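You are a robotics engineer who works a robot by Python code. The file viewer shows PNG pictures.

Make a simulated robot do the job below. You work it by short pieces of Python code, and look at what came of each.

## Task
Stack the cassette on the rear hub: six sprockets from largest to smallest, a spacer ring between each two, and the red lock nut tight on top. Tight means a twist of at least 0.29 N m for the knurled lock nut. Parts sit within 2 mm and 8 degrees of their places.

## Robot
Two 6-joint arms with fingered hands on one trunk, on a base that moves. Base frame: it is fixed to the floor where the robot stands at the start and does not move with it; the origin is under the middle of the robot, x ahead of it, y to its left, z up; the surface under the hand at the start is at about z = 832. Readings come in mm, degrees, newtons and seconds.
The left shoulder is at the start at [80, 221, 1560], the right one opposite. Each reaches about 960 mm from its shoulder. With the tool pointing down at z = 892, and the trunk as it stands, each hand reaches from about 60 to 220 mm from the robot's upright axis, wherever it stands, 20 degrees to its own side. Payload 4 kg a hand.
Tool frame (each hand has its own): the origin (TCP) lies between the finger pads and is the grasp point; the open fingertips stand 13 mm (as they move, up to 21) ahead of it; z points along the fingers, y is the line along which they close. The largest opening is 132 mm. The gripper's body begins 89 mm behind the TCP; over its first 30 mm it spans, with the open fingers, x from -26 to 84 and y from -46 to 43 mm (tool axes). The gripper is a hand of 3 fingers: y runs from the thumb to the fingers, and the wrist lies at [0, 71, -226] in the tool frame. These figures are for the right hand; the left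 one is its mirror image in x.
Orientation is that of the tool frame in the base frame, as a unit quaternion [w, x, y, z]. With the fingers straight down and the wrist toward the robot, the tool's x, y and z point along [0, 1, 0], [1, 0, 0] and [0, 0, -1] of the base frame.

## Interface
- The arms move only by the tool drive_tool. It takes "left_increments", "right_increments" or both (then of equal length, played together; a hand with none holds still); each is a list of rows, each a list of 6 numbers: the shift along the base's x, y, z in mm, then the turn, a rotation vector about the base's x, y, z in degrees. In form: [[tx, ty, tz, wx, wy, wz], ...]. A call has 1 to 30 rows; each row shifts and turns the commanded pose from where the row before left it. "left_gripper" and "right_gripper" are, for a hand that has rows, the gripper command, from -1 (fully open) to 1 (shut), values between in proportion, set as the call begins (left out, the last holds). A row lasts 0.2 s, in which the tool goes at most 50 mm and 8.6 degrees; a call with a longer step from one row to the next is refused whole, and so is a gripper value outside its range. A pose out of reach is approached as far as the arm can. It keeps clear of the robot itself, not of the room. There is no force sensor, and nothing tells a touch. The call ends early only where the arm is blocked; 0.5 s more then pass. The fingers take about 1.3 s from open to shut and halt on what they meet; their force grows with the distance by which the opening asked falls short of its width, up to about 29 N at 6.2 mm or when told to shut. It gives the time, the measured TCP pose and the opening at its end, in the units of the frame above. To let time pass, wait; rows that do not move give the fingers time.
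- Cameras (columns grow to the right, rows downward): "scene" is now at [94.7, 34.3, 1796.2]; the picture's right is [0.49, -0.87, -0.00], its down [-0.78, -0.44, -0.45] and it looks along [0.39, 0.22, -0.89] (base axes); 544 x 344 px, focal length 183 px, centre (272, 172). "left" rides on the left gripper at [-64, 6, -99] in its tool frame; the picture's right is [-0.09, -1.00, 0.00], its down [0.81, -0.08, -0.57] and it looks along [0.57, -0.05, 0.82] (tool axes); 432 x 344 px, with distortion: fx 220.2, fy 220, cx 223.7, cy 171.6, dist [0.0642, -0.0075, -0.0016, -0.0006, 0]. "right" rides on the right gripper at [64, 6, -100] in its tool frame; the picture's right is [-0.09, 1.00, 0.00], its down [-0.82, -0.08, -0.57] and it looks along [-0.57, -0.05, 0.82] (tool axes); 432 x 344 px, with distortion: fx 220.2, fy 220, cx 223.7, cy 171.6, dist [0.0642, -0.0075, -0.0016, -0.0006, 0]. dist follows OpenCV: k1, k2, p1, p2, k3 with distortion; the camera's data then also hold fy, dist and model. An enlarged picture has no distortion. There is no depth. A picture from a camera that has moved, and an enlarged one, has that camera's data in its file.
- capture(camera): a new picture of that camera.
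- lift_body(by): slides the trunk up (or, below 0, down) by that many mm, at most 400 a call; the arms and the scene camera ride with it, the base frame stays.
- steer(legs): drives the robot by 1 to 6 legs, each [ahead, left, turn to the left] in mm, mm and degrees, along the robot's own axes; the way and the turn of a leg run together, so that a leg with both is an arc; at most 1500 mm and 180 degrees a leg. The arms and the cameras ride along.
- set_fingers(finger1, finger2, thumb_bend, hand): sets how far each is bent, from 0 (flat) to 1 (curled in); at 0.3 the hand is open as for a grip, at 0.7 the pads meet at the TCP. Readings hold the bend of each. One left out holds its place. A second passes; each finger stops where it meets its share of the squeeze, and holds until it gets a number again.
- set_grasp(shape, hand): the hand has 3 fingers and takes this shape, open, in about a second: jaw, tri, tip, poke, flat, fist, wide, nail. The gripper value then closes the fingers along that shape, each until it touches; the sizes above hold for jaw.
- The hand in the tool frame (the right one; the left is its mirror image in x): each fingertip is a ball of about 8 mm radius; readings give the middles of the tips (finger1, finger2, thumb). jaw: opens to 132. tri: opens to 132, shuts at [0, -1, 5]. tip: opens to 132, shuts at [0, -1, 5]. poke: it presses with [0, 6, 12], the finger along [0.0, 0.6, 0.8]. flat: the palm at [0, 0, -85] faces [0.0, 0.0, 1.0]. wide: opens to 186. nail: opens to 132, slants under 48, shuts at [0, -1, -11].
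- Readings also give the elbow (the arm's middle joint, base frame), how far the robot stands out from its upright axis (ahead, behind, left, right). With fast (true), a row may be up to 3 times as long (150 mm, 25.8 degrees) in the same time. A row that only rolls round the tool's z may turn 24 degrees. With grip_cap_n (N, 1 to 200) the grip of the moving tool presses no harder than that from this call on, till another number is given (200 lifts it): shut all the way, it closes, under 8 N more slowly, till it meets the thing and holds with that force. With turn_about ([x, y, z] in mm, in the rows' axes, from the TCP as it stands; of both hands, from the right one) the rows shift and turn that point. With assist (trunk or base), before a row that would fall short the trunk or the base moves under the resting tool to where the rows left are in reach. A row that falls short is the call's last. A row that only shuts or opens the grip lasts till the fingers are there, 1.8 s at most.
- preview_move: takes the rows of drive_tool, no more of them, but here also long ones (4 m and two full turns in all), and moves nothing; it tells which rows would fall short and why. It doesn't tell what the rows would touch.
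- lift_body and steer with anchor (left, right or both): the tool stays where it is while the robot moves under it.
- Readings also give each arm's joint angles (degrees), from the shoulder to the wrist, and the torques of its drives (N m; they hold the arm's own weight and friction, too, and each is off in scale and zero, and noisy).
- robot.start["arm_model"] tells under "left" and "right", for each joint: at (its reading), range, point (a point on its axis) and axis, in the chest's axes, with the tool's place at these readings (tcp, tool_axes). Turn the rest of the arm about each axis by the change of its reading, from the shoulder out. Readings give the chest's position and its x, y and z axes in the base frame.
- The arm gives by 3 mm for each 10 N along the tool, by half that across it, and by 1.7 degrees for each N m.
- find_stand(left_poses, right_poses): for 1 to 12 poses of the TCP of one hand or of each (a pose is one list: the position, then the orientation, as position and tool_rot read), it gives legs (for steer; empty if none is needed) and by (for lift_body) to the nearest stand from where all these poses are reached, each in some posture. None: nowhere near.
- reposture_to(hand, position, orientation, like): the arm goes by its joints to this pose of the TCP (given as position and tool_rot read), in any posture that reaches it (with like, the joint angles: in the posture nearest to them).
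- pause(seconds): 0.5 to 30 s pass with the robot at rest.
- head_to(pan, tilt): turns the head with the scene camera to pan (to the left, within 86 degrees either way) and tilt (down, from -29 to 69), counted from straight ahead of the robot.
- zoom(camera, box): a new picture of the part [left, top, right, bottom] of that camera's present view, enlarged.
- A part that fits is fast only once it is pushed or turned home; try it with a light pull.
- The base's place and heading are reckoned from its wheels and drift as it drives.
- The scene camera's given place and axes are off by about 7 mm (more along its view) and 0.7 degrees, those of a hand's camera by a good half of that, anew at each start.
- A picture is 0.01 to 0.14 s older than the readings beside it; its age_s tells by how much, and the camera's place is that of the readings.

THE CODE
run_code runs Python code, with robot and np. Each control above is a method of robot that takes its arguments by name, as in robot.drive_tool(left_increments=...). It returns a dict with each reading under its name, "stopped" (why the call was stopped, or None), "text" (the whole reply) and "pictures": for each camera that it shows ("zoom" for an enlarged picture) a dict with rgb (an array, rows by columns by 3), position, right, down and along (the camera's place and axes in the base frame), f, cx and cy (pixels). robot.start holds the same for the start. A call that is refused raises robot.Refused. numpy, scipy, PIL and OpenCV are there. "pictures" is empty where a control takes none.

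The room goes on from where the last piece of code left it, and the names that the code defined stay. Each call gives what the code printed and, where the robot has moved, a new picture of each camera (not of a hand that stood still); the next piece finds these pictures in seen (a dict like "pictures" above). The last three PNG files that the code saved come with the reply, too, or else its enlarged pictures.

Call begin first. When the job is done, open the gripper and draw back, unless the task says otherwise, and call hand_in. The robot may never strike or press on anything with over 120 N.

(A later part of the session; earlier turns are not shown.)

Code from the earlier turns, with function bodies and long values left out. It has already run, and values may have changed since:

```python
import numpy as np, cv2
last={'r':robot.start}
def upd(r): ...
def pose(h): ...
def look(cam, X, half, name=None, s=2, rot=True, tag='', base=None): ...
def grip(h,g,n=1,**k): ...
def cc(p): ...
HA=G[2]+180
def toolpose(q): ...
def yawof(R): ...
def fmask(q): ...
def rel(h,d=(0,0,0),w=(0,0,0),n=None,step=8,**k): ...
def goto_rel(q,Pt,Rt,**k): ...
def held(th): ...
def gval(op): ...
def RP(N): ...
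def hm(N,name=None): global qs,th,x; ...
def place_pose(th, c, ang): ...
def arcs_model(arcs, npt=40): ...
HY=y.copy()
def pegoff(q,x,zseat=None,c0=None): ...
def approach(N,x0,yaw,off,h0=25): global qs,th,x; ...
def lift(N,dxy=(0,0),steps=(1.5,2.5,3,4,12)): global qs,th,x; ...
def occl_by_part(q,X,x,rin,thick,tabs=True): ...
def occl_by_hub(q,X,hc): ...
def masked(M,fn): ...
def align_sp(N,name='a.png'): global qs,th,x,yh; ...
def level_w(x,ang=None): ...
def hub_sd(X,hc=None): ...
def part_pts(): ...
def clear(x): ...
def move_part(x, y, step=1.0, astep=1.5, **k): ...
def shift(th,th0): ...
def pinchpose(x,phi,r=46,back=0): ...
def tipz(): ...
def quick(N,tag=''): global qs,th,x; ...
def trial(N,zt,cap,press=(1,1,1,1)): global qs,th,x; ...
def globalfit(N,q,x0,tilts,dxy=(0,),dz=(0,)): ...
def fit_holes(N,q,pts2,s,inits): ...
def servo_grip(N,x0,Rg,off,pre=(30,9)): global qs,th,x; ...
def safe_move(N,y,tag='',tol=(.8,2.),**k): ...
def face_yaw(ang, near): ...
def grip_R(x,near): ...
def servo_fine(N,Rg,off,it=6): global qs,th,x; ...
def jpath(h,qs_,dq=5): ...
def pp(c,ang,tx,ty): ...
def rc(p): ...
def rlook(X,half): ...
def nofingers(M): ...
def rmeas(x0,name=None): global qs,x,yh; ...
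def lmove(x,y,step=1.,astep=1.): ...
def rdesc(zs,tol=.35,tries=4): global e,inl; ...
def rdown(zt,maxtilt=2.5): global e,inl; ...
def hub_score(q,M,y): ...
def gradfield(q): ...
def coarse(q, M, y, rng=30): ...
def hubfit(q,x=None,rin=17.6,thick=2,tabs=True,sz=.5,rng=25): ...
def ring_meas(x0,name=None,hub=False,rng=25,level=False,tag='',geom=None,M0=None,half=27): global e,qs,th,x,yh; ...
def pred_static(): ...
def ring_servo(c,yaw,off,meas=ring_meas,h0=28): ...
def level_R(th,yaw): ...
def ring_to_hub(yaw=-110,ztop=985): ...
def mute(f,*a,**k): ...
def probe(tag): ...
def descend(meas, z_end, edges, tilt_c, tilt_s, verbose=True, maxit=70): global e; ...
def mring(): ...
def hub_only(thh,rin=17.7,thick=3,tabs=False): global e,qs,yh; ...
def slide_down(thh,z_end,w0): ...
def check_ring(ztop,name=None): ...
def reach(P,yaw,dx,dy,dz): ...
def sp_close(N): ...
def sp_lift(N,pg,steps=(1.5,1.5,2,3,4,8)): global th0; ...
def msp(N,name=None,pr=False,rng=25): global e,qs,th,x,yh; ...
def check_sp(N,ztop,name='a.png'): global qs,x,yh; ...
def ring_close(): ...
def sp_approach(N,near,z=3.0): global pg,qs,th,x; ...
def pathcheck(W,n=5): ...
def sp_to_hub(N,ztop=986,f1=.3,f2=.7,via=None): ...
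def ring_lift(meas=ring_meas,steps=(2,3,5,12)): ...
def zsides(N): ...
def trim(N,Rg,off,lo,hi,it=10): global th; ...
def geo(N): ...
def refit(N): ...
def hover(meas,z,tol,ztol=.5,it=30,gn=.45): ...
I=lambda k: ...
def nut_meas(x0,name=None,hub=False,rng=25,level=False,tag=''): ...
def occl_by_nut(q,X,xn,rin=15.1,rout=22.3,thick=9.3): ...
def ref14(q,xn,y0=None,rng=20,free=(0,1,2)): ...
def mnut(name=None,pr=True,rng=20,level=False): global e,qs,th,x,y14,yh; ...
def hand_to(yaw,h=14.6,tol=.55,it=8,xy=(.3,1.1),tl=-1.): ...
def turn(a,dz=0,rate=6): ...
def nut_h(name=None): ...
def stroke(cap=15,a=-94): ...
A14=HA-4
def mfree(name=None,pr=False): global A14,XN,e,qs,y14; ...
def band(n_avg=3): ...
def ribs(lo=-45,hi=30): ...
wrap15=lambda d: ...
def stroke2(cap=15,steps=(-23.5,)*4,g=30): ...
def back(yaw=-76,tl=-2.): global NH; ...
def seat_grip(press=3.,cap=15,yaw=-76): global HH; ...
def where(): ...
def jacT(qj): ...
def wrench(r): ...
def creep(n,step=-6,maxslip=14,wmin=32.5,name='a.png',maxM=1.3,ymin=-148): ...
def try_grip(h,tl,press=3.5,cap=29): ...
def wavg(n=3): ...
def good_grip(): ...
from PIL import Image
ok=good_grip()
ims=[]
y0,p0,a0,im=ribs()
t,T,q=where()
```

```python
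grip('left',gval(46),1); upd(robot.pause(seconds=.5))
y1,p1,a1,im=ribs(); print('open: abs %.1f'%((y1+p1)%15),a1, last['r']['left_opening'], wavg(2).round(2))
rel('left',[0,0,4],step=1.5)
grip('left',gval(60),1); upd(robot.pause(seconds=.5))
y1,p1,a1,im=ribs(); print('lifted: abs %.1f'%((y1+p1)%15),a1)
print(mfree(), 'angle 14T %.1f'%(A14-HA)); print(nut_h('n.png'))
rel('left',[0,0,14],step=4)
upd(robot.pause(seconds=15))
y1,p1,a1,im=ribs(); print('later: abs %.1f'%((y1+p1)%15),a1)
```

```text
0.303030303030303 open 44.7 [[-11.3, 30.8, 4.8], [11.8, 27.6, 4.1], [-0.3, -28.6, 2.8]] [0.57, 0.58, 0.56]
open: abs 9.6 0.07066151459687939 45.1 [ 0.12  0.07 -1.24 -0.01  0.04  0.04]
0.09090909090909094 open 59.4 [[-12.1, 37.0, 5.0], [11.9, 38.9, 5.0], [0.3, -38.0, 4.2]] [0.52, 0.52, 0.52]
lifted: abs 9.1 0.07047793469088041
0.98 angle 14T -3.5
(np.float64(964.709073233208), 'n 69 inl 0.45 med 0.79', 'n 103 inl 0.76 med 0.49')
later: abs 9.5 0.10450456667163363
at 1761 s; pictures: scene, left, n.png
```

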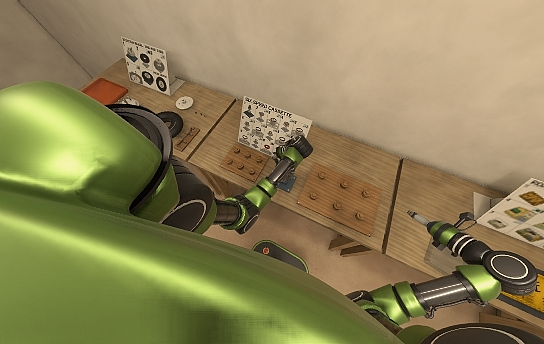

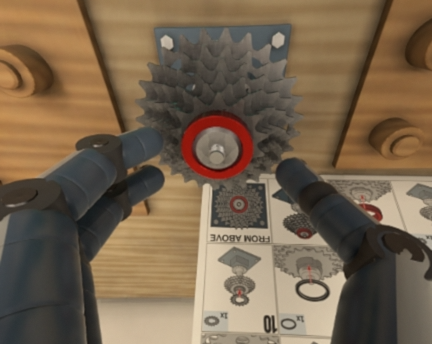

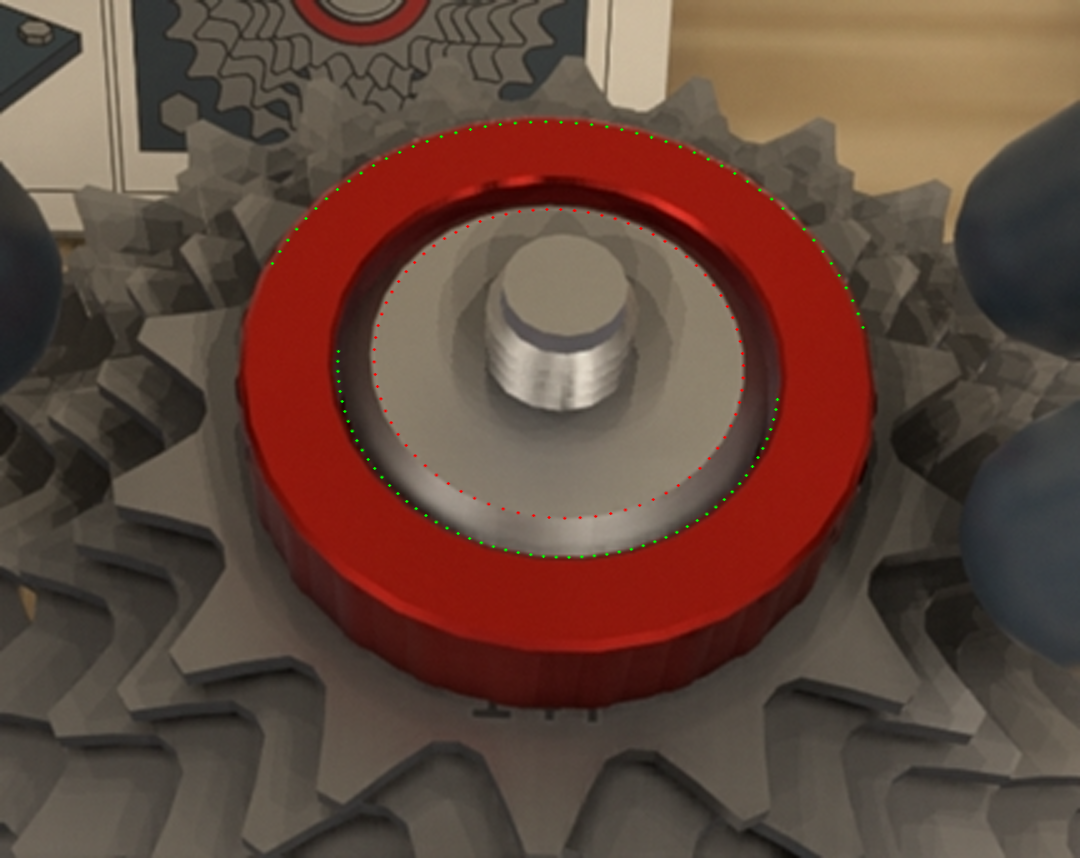

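```python
rel('left',[0,0,25],step=6)
grip('left',-1,2)
upd(robot.pause(seconds=.6))
q=cc(look('left',np.r_[HY[:2],945],72))
Image.fromarray(q['rgb']).rotate(180).resize((1296,int(1296*q['rgb'].shape[0]/q['rgb'].shape[1])),Image.BICUBIC).save('stack.png')
for N,z in [(28,929.9),(24,935.1),(21,940.2),(18,945.2),(16,950.4),(14,955.7)]:
    try: check_sp(N,z,name=None)
    except Exception as e: print(N,e)
print(pose('left')[0], last['r']['left_opening'])
```

```text
-1 open 131.8 [[-12.2, 74.5, 4.7], [12.4, 74.1, 5.1], [-0.6, -75.8, 4.2]] [0.3, 0.3, 0.24]
sp 28 off [ 0.56 -0.36] top 929.57 (abs 929.57) ang 0.0 tilt [ 0.23 -0.09] n 581 inl 0.72 med 0.30 | hub [ 0.15 -0.82 -0.  ] n 188 inl 0.88 med 0.18
sp 24 off [ 0.18 -0.1 ] top 934.38 (abs 934.40) ang -0.1 tilt [ 0.17 -0.16] n 578 inl 0.65 med 0.40 | hub [ 0.15 -0.82  0.02] n 186 inl 0.91 med 0.15
sp 21 off [0.12 0.14] top 939.28 (abs 939.29) ang -0.3 tilt [ 0.06 -0.15] n 606 inl 0.65 med 0.42 | hub [ 0.15 -0.82  0.01] n 184 inl 0.90 med 0.15
sp 18 off [-0.5   0.01] top 945.00 (abs 945.01) ang 0.3 tilt [-0.74  0.67] n 319 inl 0.48 med 0.78 | hub [ 0.15 -0.82  0.01] n 185 inl 0.91 med 0.15
sp 16 off [ 0.59 -0.47] top 949.20 (abs 949.20) ang -2.7 tilt [ 0.16 -0.13] n 384 inl 0.76 med 0.20 | hub [ 0.15 -0.83  0.01] n 185 inl 0.92 med 0.15
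sp 14 off [0.53 0.03] top 954.67 (abs 954.63) ang -3.5 tilt [ 0.18 -0.05] n 430 inl 0.79 med 0.16 | hub [ 0.17 -0.82 -0.04] n 178 inl 0.89 med 0.14
[ 494.1  387.3 1010.2] 131.8
at 1764 s; pictures: scene, left, stack.png
```

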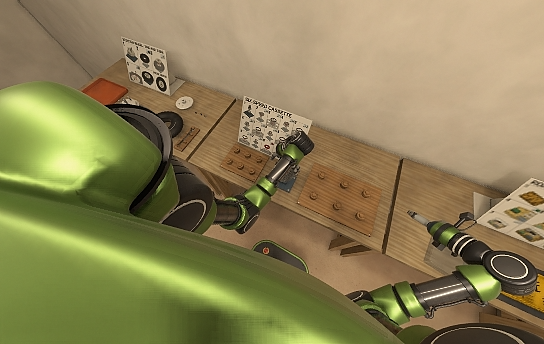

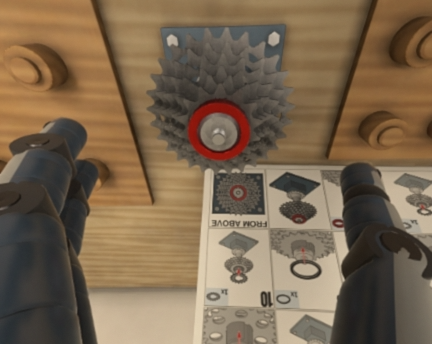

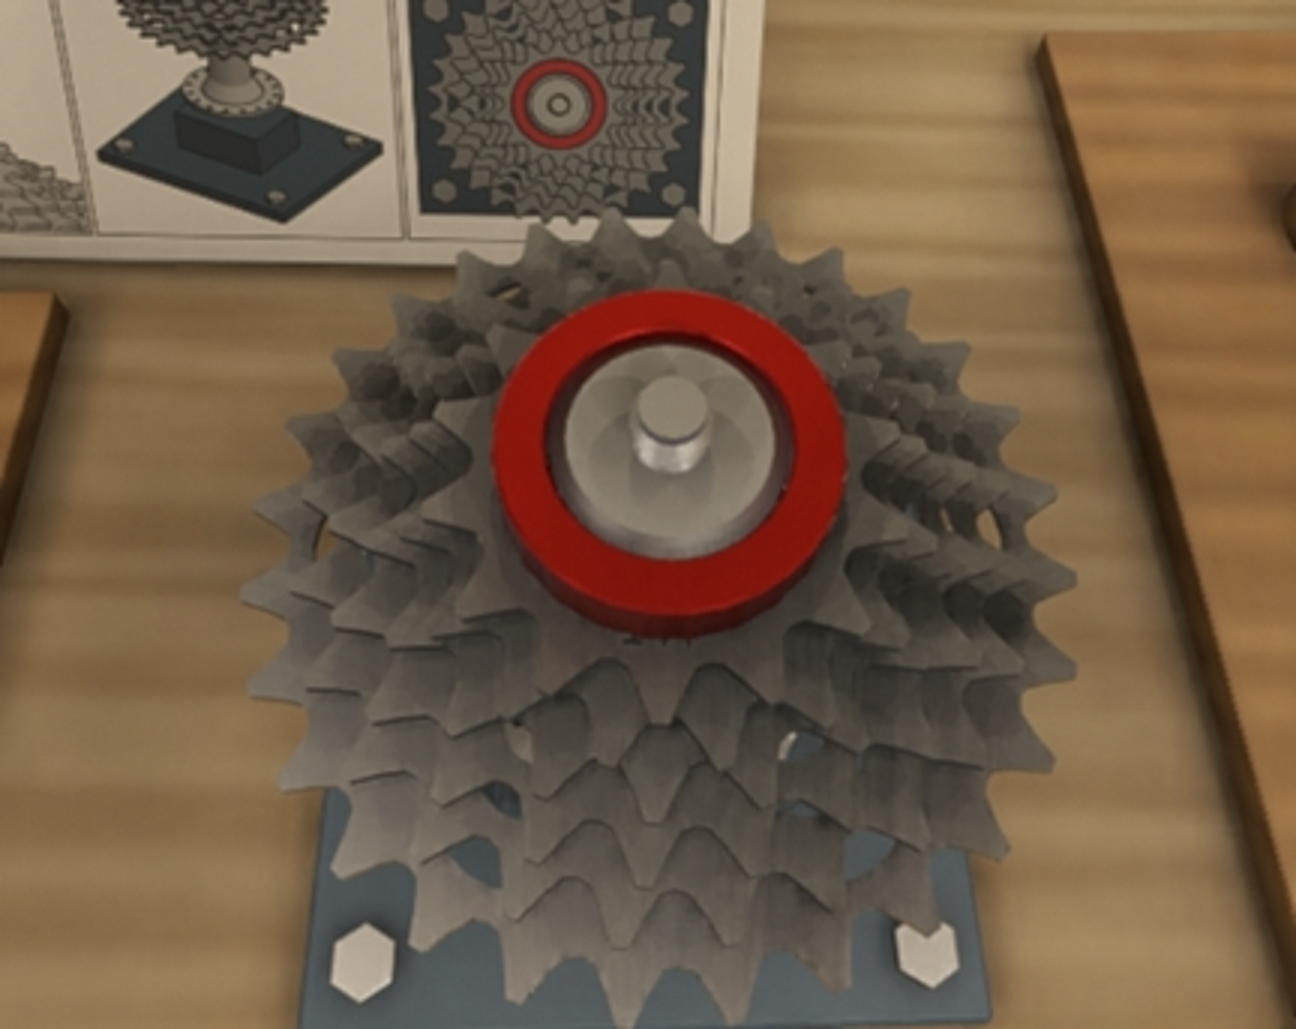

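```python
rows=[[0,0,15,0,0,0]]*5+[[-15,0,8,0,0,0]]*6
p=robot.preview_move(left_increments=rows); print(p['text'][:400])
rel('left',[0,0,75],step=15)
r=rel('left',[-80,0,45],step=15); print(r['stopped'],pose('left')[0],pose('right')[0],r['left_opening'],r['right_opening'])
upd(robot.pause(seconds=2))
q=cc(look('left',np.r_[HY[:2],930],230))
Image.fromarray(q['rgb']).rotate(180).resize((1080,int(1080*q['rgb'].shape[0]/q['rgb'].shape[1])),Image.BICUBIC).save('final.png')
z=robot.zoom(camera='scene',box=[205,85,400,245]); im=z['pictures']['zoom']['rgb']
Image.fromarray(im).resize((im.shape[1]*2,im.shape[0]*2),Image.BICUBIC).save('finalscene.png')
```

```text
left hand would fall short: row 7, 8, 9, 10, 11 (row 7: joint 5 at its end (1 is at the shoulder); short by 8.0 mm and 0.0 degrees; no clear posture reaches the last pose from here; it does with the base -71.0 mm ahead and -71.0 to the left; it does with the tool turned by [-1.0, -15.0, 0.0] degrees about the base axes; with assist the robot looks for a place from which the rows are in reach)
left
None [ 470.4  387.9 1097.5] [ 450.5 -186.5 1162.4] 131.8 92.2
Traceback (most recent call last):
  File "code229", line 6, in <module>
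    q=cc(look('left',np.r_[HY[:2],930],230))
         ~~~~^^^^^^^^^^^^^^^^^^^^^^^^^^^^^^
  File "code13", line 8, in look
    return snap(cam,[u-wp,v-hp,u+wp,v+hp],name,s,rot,tag)
  File "code9", line 5, in snap
    r=robot.zoom(camera=cam,box=[int(round(b)) for b in box]) if box is not None else robot.capture(camera=cam)
      ~~~~~~~~~~^^^^^^^^^^^^^^^^^^^^^^^^^^^^^^^^^^^^^^^^^^^^^
Refused: -41 is not a number from 0 to 432
at 1769 s; pictures: scene, left
```

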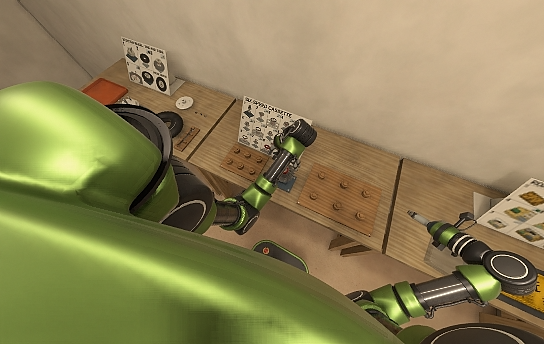

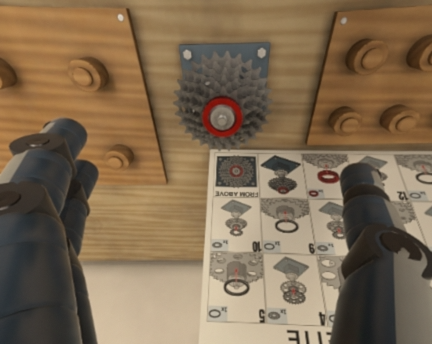

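```python
r=upd(robot.lift_body(by=70)); print(r['stopped'],pose('left')[0],pose('right')[0])
r=upd(robot.pause(seconds=2))
z=robot.zoom(camera='scene',box=[205,85,400,245]); im=z['pictures']['zoom']['rgb']
Image.fromarray(im).resize((im.shape[1]*2,im.shape[0]*2),Image.BICUBIC).save('finalscene.png')
q=cc(look('left',np.r_[HY[:2],940],90))
Image.fromarray(q['rgb']).rotate(180).resize((864,int(864*q['rgb'].shape[0]/q['rgb'].shape[1])),Image.BICUBIC).save('final.png')
```

```text
None [ 469.2  388.8 1113.2] [ 449.6 -186.7 1176.9]
at 1772 s; pictures: scene, right, left, finalscene.png, final.png
```

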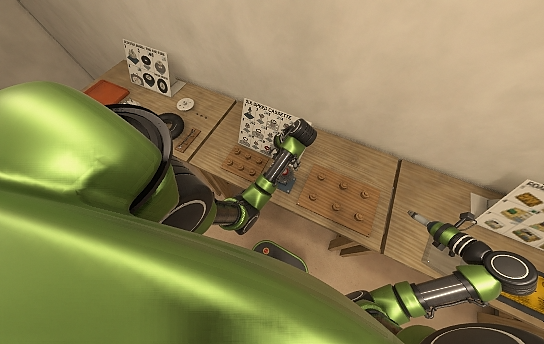

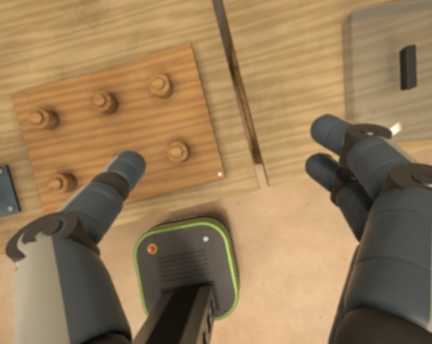

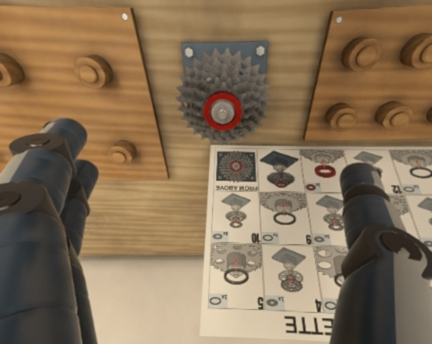

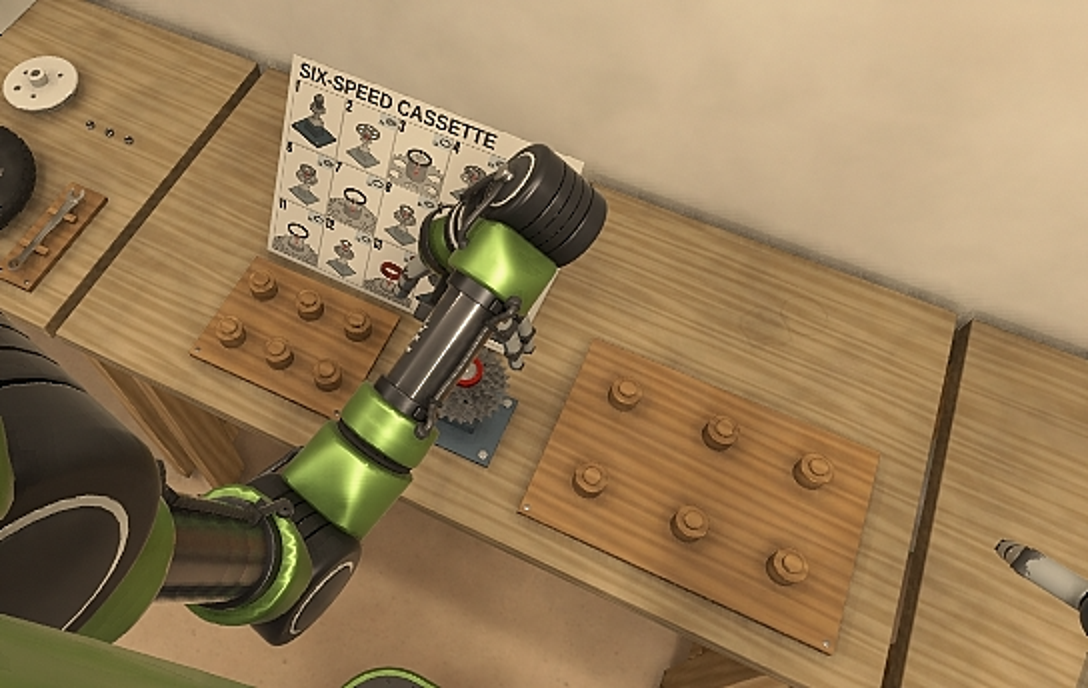

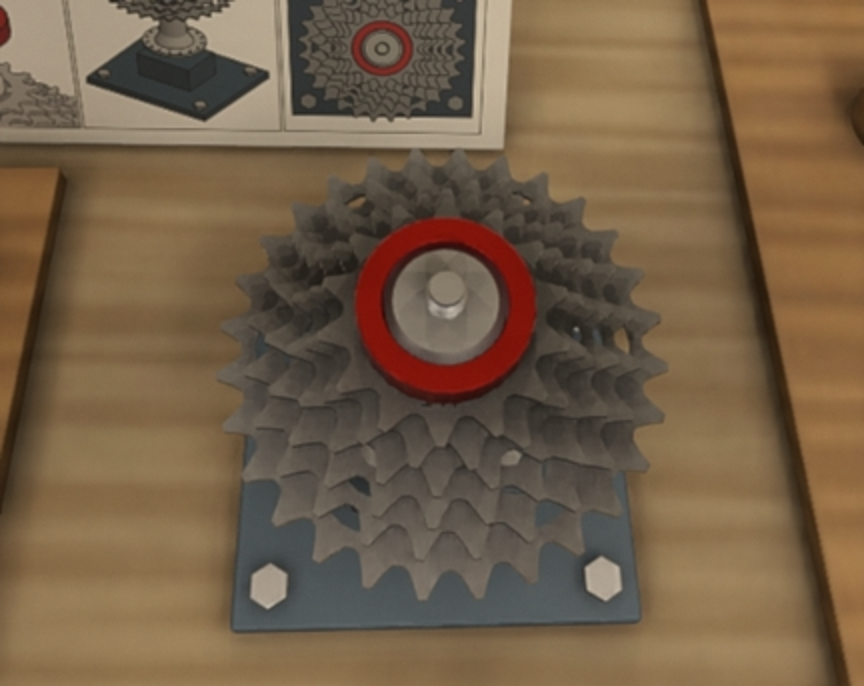

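Request:
hand_in()

```text
Handed in.
```

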